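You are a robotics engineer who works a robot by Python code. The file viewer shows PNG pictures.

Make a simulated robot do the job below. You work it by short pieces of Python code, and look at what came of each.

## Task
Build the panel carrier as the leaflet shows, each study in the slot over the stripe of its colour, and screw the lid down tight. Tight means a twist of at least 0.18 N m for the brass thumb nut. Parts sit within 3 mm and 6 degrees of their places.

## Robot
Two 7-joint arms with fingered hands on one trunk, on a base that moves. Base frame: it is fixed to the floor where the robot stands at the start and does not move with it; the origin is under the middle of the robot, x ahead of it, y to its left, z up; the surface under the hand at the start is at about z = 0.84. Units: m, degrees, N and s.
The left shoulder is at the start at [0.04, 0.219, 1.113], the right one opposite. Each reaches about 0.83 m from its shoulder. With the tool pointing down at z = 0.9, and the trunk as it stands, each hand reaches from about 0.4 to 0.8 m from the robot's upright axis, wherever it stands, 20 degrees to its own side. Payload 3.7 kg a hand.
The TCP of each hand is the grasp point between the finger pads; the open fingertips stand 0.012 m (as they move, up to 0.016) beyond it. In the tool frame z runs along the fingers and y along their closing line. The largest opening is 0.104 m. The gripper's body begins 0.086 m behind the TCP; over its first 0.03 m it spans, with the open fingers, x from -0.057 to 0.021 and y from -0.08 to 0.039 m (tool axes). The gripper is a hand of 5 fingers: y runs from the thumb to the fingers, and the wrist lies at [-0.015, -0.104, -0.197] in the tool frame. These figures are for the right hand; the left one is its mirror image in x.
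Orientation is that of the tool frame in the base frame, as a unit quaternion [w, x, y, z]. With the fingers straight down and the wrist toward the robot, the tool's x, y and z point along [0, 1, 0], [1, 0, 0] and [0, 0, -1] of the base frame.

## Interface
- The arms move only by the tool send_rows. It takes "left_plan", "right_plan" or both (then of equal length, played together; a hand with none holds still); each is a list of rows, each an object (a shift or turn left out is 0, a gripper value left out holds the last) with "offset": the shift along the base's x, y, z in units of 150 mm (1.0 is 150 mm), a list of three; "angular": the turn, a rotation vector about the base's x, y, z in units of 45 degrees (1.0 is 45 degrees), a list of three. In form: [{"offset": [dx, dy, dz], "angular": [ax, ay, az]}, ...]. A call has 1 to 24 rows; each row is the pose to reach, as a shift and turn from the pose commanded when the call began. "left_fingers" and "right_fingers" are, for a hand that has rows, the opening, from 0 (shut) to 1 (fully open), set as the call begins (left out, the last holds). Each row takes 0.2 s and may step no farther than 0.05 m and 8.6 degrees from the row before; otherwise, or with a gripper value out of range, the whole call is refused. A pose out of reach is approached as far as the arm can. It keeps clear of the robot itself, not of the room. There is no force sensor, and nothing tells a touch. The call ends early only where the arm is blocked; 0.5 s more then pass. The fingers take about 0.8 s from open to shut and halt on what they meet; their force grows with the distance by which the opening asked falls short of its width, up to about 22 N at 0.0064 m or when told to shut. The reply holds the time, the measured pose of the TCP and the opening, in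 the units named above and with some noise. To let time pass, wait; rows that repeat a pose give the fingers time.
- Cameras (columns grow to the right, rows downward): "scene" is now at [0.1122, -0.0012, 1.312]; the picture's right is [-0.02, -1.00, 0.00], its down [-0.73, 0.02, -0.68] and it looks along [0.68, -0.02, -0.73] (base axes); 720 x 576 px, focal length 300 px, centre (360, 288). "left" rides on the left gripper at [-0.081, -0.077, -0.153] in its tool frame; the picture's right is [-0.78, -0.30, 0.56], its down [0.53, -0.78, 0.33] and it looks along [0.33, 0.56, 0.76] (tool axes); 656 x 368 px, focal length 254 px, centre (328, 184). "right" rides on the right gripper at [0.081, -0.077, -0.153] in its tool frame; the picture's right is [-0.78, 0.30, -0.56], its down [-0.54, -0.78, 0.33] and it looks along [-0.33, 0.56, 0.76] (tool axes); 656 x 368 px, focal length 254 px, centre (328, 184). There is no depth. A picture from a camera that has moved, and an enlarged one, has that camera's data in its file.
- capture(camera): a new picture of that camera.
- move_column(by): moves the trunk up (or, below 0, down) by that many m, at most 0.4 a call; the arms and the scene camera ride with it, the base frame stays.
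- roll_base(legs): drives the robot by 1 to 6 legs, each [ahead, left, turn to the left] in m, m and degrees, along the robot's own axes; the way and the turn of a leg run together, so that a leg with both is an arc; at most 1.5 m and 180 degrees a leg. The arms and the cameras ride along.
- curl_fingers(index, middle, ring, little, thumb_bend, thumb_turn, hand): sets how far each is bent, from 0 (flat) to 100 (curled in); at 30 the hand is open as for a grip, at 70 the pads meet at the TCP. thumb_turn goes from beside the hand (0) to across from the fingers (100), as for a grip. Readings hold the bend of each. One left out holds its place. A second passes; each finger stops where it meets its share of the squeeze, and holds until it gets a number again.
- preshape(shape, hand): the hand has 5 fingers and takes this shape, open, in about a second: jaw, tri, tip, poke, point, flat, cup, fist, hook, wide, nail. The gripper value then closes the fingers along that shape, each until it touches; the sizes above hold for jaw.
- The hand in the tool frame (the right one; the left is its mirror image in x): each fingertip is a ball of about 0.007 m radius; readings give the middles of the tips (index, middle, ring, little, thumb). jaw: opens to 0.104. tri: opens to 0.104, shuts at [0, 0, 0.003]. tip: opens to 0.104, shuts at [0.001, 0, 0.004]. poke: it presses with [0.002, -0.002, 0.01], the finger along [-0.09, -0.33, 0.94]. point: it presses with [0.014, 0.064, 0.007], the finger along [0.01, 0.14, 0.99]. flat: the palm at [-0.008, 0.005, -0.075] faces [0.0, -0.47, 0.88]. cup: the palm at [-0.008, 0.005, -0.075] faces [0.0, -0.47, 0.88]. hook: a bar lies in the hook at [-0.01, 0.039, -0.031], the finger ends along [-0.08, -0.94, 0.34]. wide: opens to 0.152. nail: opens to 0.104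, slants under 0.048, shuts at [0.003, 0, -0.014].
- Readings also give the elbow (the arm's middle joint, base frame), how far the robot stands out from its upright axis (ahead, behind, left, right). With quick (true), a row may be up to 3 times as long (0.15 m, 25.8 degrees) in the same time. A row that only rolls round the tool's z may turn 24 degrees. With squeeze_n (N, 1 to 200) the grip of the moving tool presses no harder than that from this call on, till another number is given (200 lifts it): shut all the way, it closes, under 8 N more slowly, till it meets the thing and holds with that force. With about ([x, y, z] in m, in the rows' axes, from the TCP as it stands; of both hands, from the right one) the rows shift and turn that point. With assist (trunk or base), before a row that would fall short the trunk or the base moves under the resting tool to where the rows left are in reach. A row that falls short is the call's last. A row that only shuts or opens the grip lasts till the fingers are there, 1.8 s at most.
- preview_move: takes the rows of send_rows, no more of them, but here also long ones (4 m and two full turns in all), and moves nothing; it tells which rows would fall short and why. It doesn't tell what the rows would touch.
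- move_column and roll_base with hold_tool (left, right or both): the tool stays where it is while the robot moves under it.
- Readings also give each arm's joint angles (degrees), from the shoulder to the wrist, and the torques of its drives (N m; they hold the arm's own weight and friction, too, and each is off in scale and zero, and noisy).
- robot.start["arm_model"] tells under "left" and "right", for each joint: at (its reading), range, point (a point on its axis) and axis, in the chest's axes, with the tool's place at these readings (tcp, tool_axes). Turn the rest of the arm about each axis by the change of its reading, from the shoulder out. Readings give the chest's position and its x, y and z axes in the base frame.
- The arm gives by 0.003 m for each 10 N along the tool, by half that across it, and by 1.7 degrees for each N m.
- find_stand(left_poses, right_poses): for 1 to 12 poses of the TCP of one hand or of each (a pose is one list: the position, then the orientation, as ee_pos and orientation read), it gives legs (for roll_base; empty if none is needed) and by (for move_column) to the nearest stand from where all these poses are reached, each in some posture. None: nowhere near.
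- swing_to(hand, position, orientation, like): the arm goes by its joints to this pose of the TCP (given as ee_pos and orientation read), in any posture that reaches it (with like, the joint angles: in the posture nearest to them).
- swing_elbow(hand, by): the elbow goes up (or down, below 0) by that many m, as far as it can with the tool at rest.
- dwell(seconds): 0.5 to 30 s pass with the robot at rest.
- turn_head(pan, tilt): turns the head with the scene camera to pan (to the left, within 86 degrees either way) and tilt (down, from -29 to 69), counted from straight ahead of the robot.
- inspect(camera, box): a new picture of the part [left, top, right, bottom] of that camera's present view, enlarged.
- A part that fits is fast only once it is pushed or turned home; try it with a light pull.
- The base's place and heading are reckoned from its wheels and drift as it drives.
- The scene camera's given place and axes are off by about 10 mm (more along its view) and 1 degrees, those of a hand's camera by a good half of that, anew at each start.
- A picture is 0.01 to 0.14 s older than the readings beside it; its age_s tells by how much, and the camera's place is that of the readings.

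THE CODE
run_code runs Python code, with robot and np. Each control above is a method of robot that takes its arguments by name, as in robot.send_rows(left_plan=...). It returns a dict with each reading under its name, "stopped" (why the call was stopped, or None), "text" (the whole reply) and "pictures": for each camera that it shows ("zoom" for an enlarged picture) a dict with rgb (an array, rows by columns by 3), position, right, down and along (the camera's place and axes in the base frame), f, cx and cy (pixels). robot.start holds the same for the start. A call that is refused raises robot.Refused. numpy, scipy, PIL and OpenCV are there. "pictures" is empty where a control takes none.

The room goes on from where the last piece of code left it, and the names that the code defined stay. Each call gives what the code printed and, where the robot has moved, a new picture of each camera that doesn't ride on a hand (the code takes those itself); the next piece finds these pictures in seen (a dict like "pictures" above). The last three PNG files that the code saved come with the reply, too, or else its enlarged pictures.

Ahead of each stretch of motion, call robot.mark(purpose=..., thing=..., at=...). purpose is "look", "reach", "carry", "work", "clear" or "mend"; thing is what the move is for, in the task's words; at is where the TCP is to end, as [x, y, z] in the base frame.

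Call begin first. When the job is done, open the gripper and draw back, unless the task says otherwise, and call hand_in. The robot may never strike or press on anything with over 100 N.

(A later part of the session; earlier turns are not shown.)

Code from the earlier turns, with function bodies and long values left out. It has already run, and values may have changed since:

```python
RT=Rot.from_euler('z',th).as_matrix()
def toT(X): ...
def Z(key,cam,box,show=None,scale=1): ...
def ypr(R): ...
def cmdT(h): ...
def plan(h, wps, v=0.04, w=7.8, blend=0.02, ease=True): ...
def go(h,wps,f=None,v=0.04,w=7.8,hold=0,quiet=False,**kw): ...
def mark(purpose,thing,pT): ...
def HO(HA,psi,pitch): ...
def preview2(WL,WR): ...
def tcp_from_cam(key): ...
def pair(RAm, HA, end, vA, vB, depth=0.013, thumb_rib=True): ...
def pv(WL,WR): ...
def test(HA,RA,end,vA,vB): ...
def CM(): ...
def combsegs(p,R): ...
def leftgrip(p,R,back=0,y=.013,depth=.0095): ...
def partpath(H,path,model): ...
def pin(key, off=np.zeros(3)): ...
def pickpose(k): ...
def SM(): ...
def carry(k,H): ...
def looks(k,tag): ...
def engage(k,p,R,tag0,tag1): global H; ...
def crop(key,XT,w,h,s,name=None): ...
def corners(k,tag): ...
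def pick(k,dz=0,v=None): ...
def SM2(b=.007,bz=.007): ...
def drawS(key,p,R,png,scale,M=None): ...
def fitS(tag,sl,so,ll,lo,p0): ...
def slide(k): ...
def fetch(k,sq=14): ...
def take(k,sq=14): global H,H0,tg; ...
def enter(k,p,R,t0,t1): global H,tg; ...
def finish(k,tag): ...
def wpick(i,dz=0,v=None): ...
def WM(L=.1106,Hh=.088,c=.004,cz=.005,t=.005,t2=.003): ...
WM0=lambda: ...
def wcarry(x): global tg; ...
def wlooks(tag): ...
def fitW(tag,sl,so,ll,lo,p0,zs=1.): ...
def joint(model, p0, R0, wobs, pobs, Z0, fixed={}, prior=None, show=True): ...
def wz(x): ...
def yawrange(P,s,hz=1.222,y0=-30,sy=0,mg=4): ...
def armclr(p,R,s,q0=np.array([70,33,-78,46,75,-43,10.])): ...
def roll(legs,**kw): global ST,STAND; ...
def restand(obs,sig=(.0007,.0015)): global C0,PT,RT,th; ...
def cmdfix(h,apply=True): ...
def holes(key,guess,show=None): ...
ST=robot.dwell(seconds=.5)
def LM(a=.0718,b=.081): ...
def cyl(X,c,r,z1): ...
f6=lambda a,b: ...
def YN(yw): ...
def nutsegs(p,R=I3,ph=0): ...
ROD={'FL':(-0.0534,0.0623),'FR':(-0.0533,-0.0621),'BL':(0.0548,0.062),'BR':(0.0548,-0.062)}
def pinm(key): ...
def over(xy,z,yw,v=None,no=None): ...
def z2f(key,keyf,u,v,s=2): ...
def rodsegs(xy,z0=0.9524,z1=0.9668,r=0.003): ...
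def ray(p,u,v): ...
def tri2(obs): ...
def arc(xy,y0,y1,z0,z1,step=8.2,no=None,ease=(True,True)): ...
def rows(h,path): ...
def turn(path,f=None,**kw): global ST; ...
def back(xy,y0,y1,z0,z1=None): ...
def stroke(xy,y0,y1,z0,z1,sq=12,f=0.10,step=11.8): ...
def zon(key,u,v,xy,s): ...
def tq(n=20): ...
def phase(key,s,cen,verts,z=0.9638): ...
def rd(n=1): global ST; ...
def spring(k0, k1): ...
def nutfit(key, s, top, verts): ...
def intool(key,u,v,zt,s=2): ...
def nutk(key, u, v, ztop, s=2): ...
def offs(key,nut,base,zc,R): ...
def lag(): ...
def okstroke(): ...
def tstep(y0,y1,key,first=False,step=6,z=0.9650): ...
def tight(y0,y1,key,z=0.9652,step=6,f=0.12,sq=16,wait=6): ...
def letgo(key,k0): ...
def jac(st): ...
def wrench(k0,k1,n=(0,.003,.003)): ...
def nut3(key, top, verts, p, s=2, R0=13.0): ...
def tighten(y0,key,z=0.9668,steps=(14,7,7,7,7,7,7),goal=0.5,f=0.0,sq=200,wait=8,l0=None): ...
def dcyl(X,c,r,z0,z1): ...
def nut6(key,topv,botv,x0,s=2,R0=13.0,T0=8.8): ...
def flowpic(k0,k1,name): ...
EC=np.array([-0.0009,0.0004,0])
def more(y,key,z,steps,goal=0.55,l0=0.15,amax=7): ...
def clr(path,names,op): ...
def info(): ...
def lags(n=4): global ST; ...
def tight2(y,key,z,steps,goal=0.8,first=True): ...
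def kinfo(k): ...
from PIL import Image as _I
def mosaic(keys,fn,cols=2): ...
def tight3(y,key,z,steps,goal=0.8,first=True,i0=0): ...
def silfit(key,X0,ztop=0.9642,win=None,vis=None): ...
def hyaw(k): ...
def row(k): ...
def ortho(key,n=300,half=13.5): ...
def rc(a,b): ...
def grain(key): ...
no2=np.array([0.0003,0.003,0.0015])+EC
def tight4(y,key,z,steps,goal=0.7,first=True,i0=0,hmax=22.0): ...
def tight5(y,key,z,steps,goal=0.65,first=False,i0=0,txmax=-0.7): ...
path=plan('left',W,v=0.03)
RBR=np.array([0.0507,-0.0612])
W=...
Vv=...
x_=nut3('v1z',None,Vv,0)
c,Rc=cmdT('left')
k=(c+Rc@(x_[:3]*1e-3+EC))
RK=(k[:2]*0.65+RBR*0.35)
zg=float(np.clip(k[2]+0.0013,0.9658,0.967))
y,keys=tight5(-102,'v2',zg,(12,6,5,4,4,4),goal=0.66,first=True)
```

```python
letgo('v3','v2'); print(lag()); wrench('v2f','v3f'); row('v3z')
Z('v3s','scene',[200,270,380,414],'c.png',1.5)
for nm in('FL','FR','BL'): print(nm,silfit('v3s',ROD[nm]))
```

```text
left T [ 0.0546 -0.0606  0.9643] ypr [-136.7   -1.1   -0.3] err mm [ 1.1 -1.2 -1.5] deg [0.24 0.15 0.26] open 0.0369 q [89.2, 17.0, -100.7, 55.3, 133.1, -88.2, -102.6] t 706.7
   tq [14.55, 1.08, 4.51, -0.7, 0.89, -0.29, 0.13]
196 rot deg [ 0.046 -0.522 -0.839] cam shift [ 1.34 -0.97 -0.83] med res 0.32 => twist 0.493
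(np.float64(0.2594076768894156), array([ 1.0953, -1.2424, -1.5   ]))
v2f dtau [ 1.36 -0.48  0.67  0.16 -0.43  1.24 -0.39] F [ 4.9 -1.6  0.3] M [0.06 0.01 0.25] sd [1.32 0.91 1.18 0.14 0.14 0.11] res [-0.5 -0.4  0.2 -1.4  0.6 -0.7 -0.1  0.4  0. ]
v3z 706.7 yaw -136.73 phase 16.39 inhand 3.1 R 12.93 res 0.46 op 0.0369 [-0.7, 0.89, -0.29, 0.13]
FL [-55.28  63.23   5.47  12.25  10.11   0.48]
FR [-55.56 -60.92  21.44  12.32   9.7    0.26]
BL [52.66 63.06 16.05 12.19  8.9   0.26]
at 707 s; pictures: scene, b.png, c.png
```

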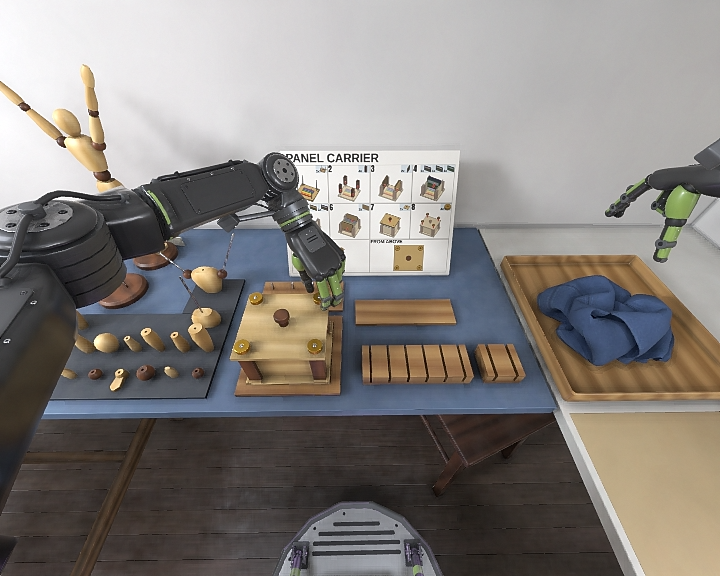

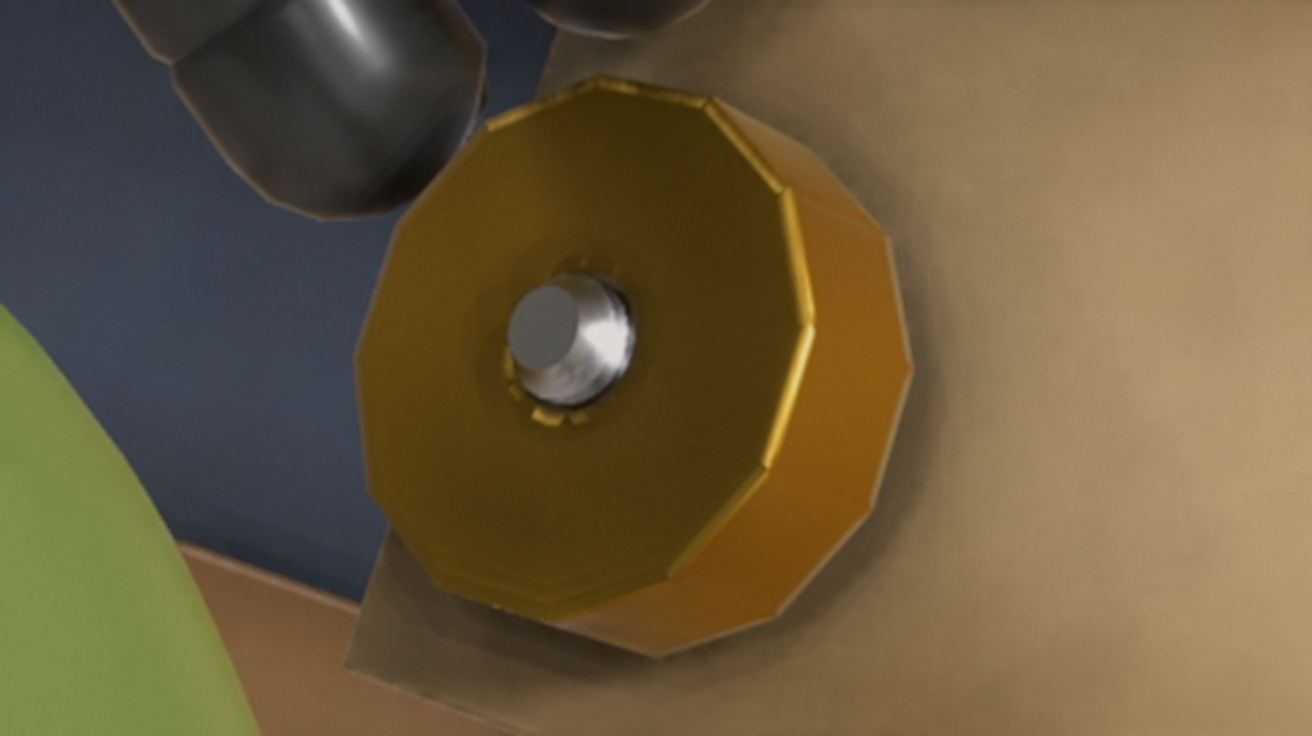

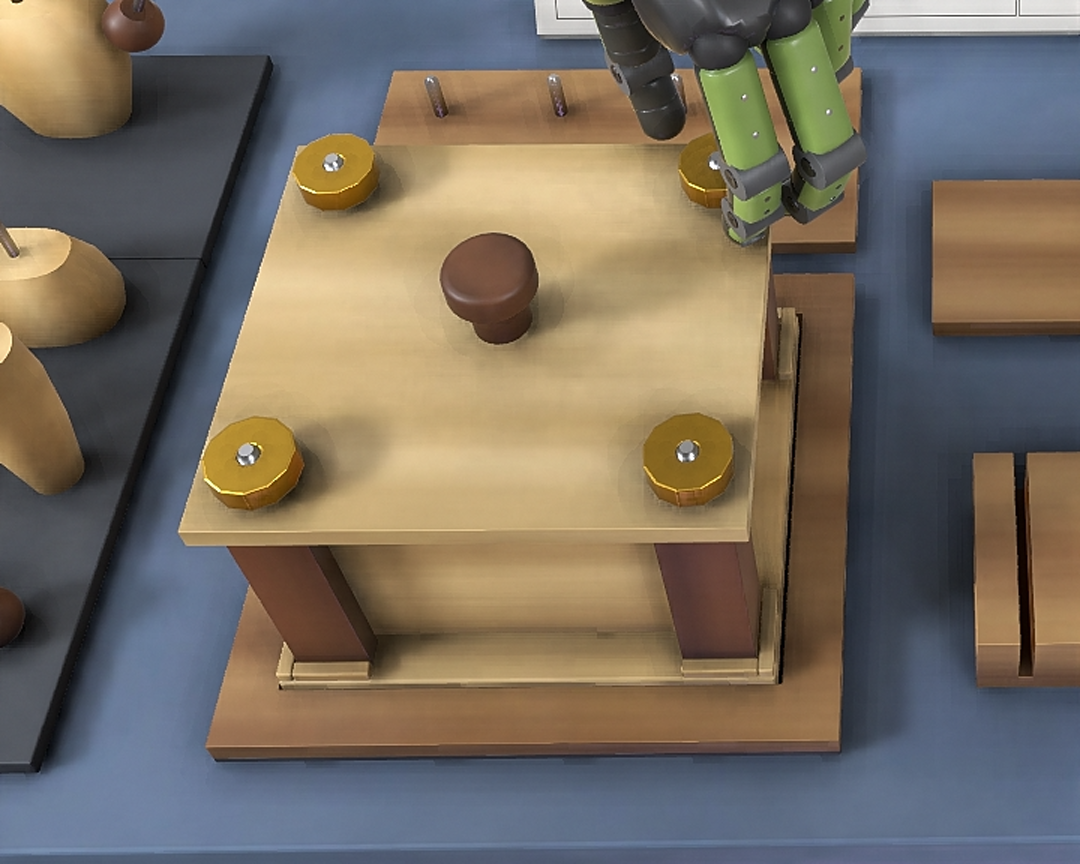

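```python
c,_=cmdT('left')
W1=[((c[0],c[1],0.995),YN(-137),0.014),((0.04,-0.045,1.03),YN(-130),0.03)]
W2=[((-0.03,0.06,1.09),YN(-100)),((-0.11,0.24,1.12),YN(-60))]
path=plan('left',W1+W2,v=0.04); print(len(path),pv(W1+W2,None))
for p in path[2:]: print(toT(p[0]).round(3), clr([p],['box','mrod','tops','knob','mnuts','mann'],0.04 if toT(p[0])[2]<1.035 else 0.104))
```

```text
14 every row is in reach
[ 0.05  -0.056  1.003] {'box': 37, 'mrod': 159, 'tops': 24, 'knob': 56, 'mnuts': 27, 'mann': 199}
[ 0.041 -0.046  1.028] {'box': 62, 'mrod': 164, 'tops': 48, 'knob': 59, 'mnuts': 51, 'mann': 198}
[ 0.024 -0.021  1.044] {'box': 77, 'mrod': 143, 'tops': 65, 'knob': 69, 'mnuts': 68, 'mann': 161}
[0.007 0.005 1.058] {'box': 92, 'mrod': 150, 'tops': 76, 'knob': 75, 'mnuts': 80, 'mann': 151}
[-0.011  0.031  1.073] {'box': 107, 'mrod': 168, 'tops': 98, 'knob': 83, 'mnuts': 100, 'mann': 147}
[-0.028  0.057  1.088] {'box': 124, 'mrod': 192, 'tops': 118, 'knob': 97, 'mnuts': 121, 'mann': 150}
[-0.043  0.089  1.095] {'box': 131, 'mrod': 203, 'tops': 117, 'knob': 107, 'mnuts': 120, 'mann': 151}
[-0.058  0.123  1.1  ] {'box': 136, 'mrod': 212, 'tops': 121, 'knob': 124, 'mnuts': 124, 'mann': 156}
[-0.073  0.156  1.106] {'box': 143, 'mrod': 229, 'tops': 128, 'knob': 148, 'mnuts': 132, 'mann': 162}
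[-0.088  0.19   1.112] {'box': 155, 'mrod': 242, 'tops': 144, 'knob': 177, 'mnuts': 147, 'mann': 168}
[-0.103  0.223  1.117] {'box': 174, 'mrod': 256, 'tops': 166, 'knob': 209, 'mnuts': 168, 'mann': 175}
[-0.11  0.24  1.12] {'box': 186, 'mrod': 265, 'tops': 179, 'knob': 225, 'mnuts': 181, 'mann': 178}
at 707 s; pictures: scene
```

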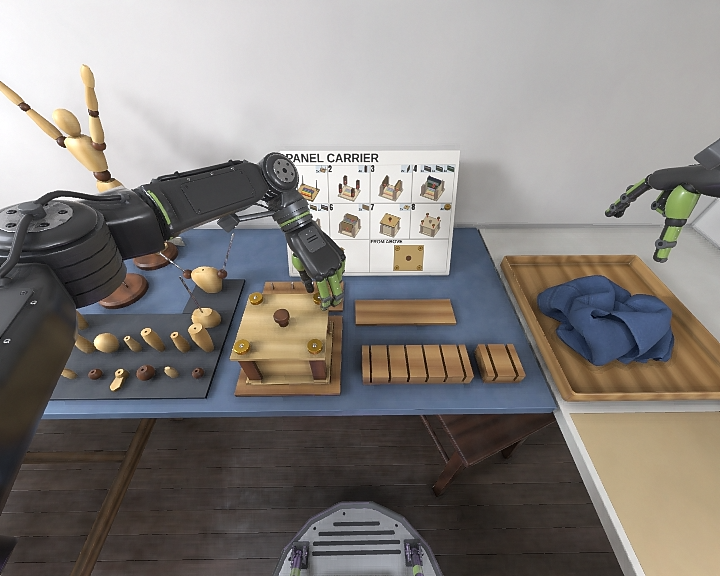

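```python
mark('clear','panel carrier',W2[-1][0])
go('left',W1+W2,v=0.04,f=1.0)
Z('fin','scene',[200,270,380,414],'a.png',1.5)
for nm in('FL','FR','BL','BR'): print(nm,silfit('fin',ROD[nm]))
Z('finh','left',[0,0,656,368],'b.png',2)
Z('finl','scene',[275,145,465,285],'c.png',1.8)
print(ST['left_opening'],ST['right_opening'])
```

```text
left T [-0.1074  0.2411  1.1197] ypr [-59.9  -1.1  -0.4] err mm [ 2.6  1.1 -0.3] deg [-0.1   0.46  0.12] open 0.0983 q [119.4, 95.2, -97.4, 112.2, 120.8, -81.6, -38.3] t 710.2
FL [-55.12  63.04   5.68  12.31   9.53   0.38]
FR [-55.29 -61.14  21.22  12.24   9.92   0.19]
BL [52.98 62.83 16.09 12.15  8.92  0.22]
BR [ 52.86 -61.42  16.91  12.22   9.16   0.17]
0.0983 0.1004
at 710 s; pictures: scene, a.png, b.png, c.png
```

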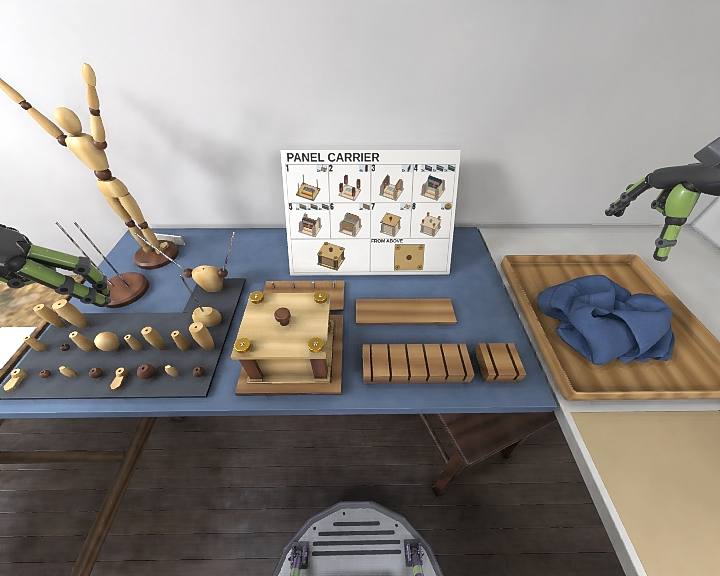

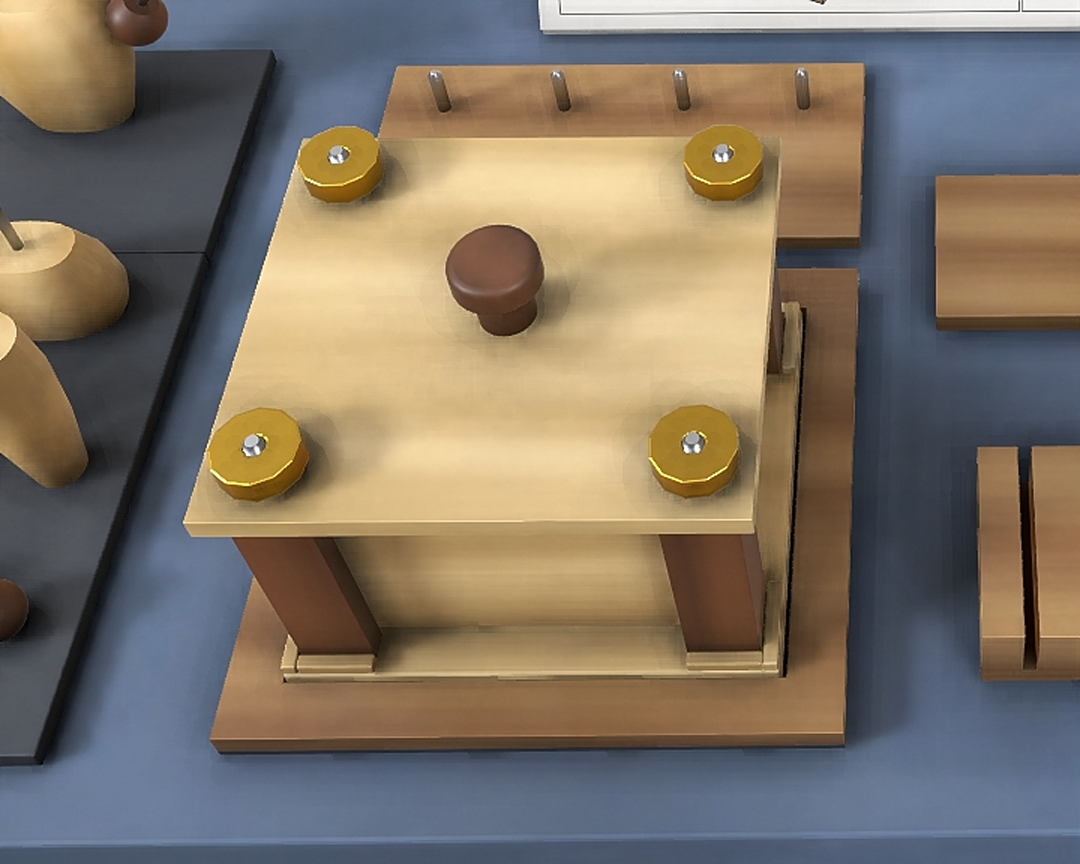

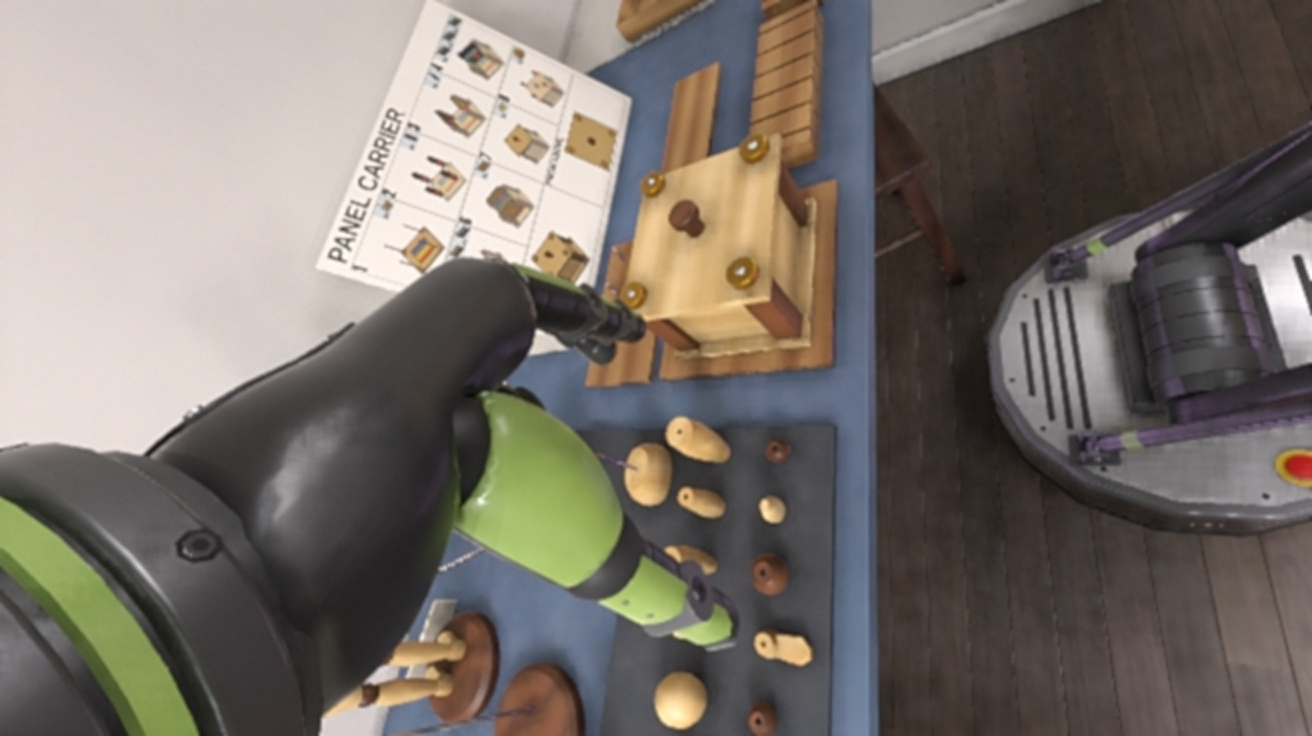

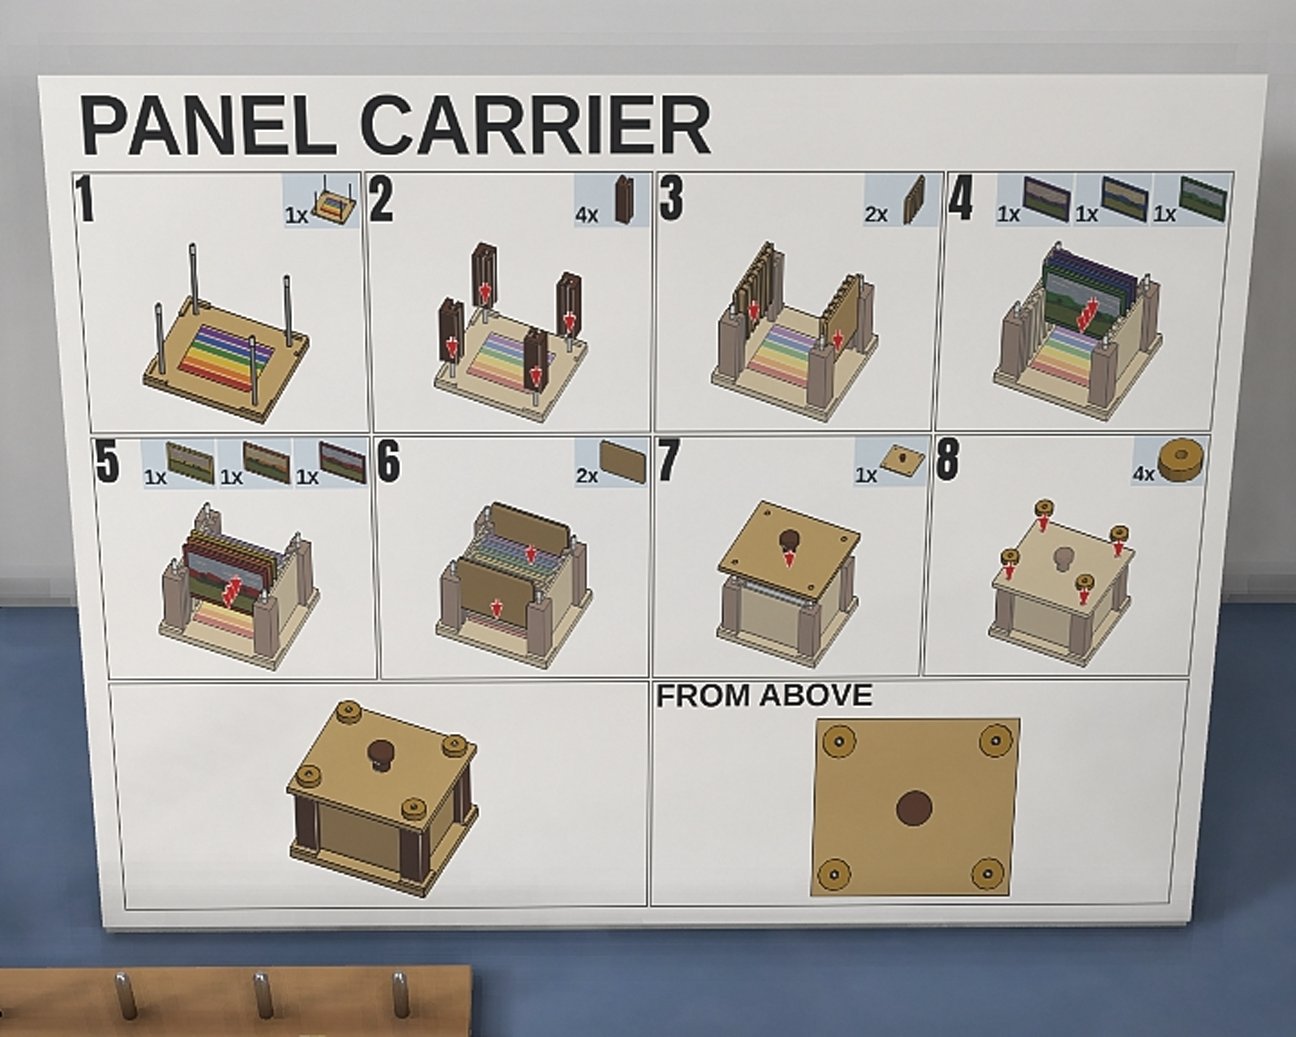

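```python
Z('fins','left',[290,60,440,200],'a.png',2)
_I.fromarray(robot.start['pictures']['scene']['rgb'].astype('uint8')).save('b.png')
```

```text
at 710 s; pictures: a.png, b.png
```

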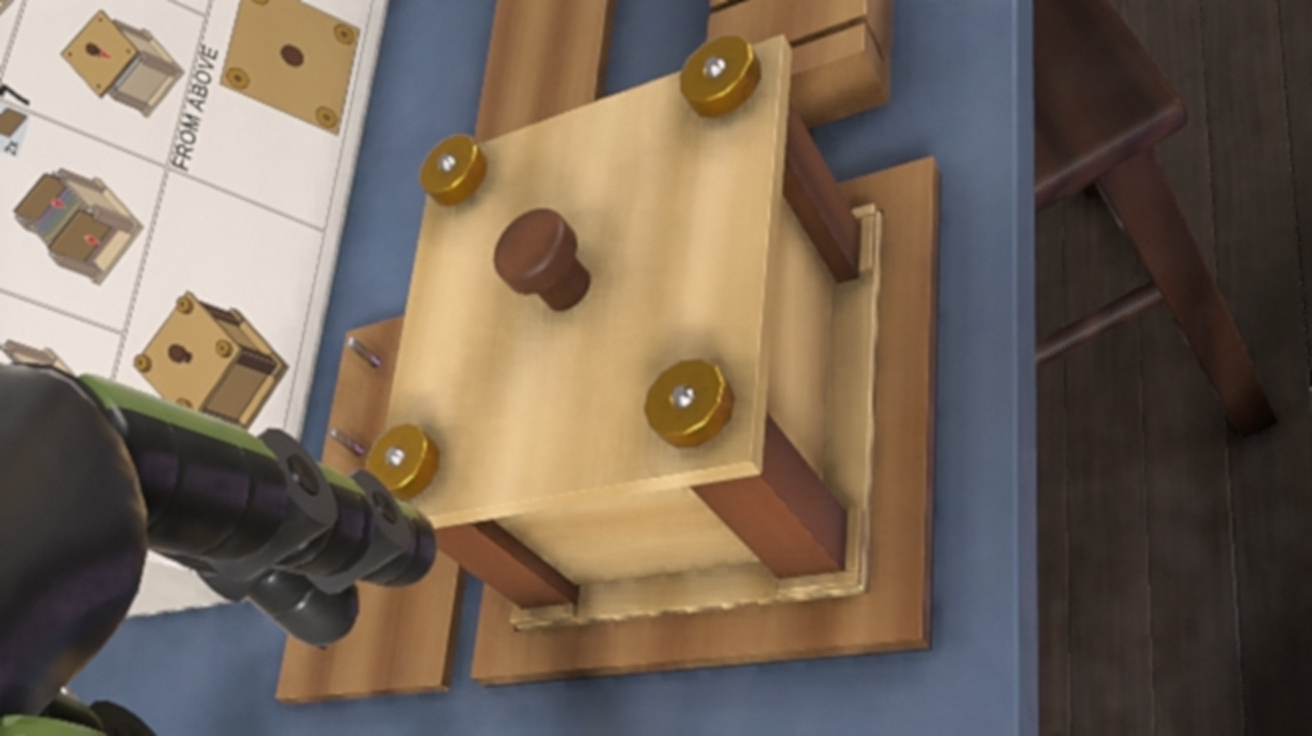

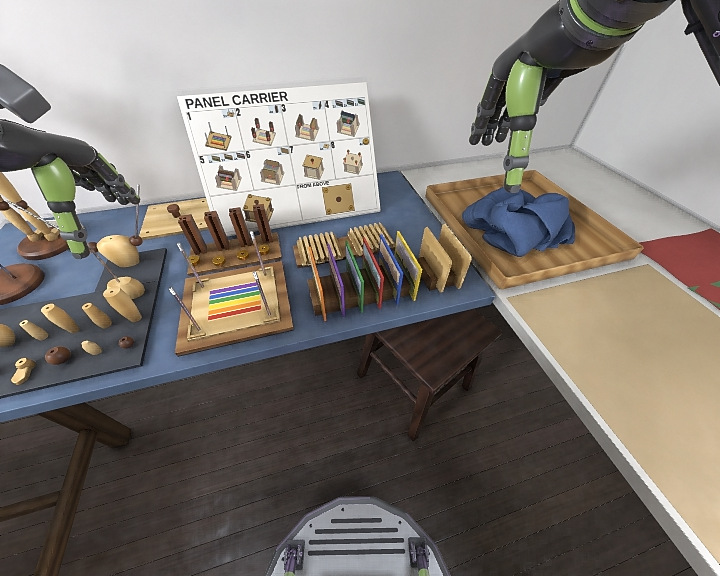

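Request:
hand_in()

```text
Handed in.
```

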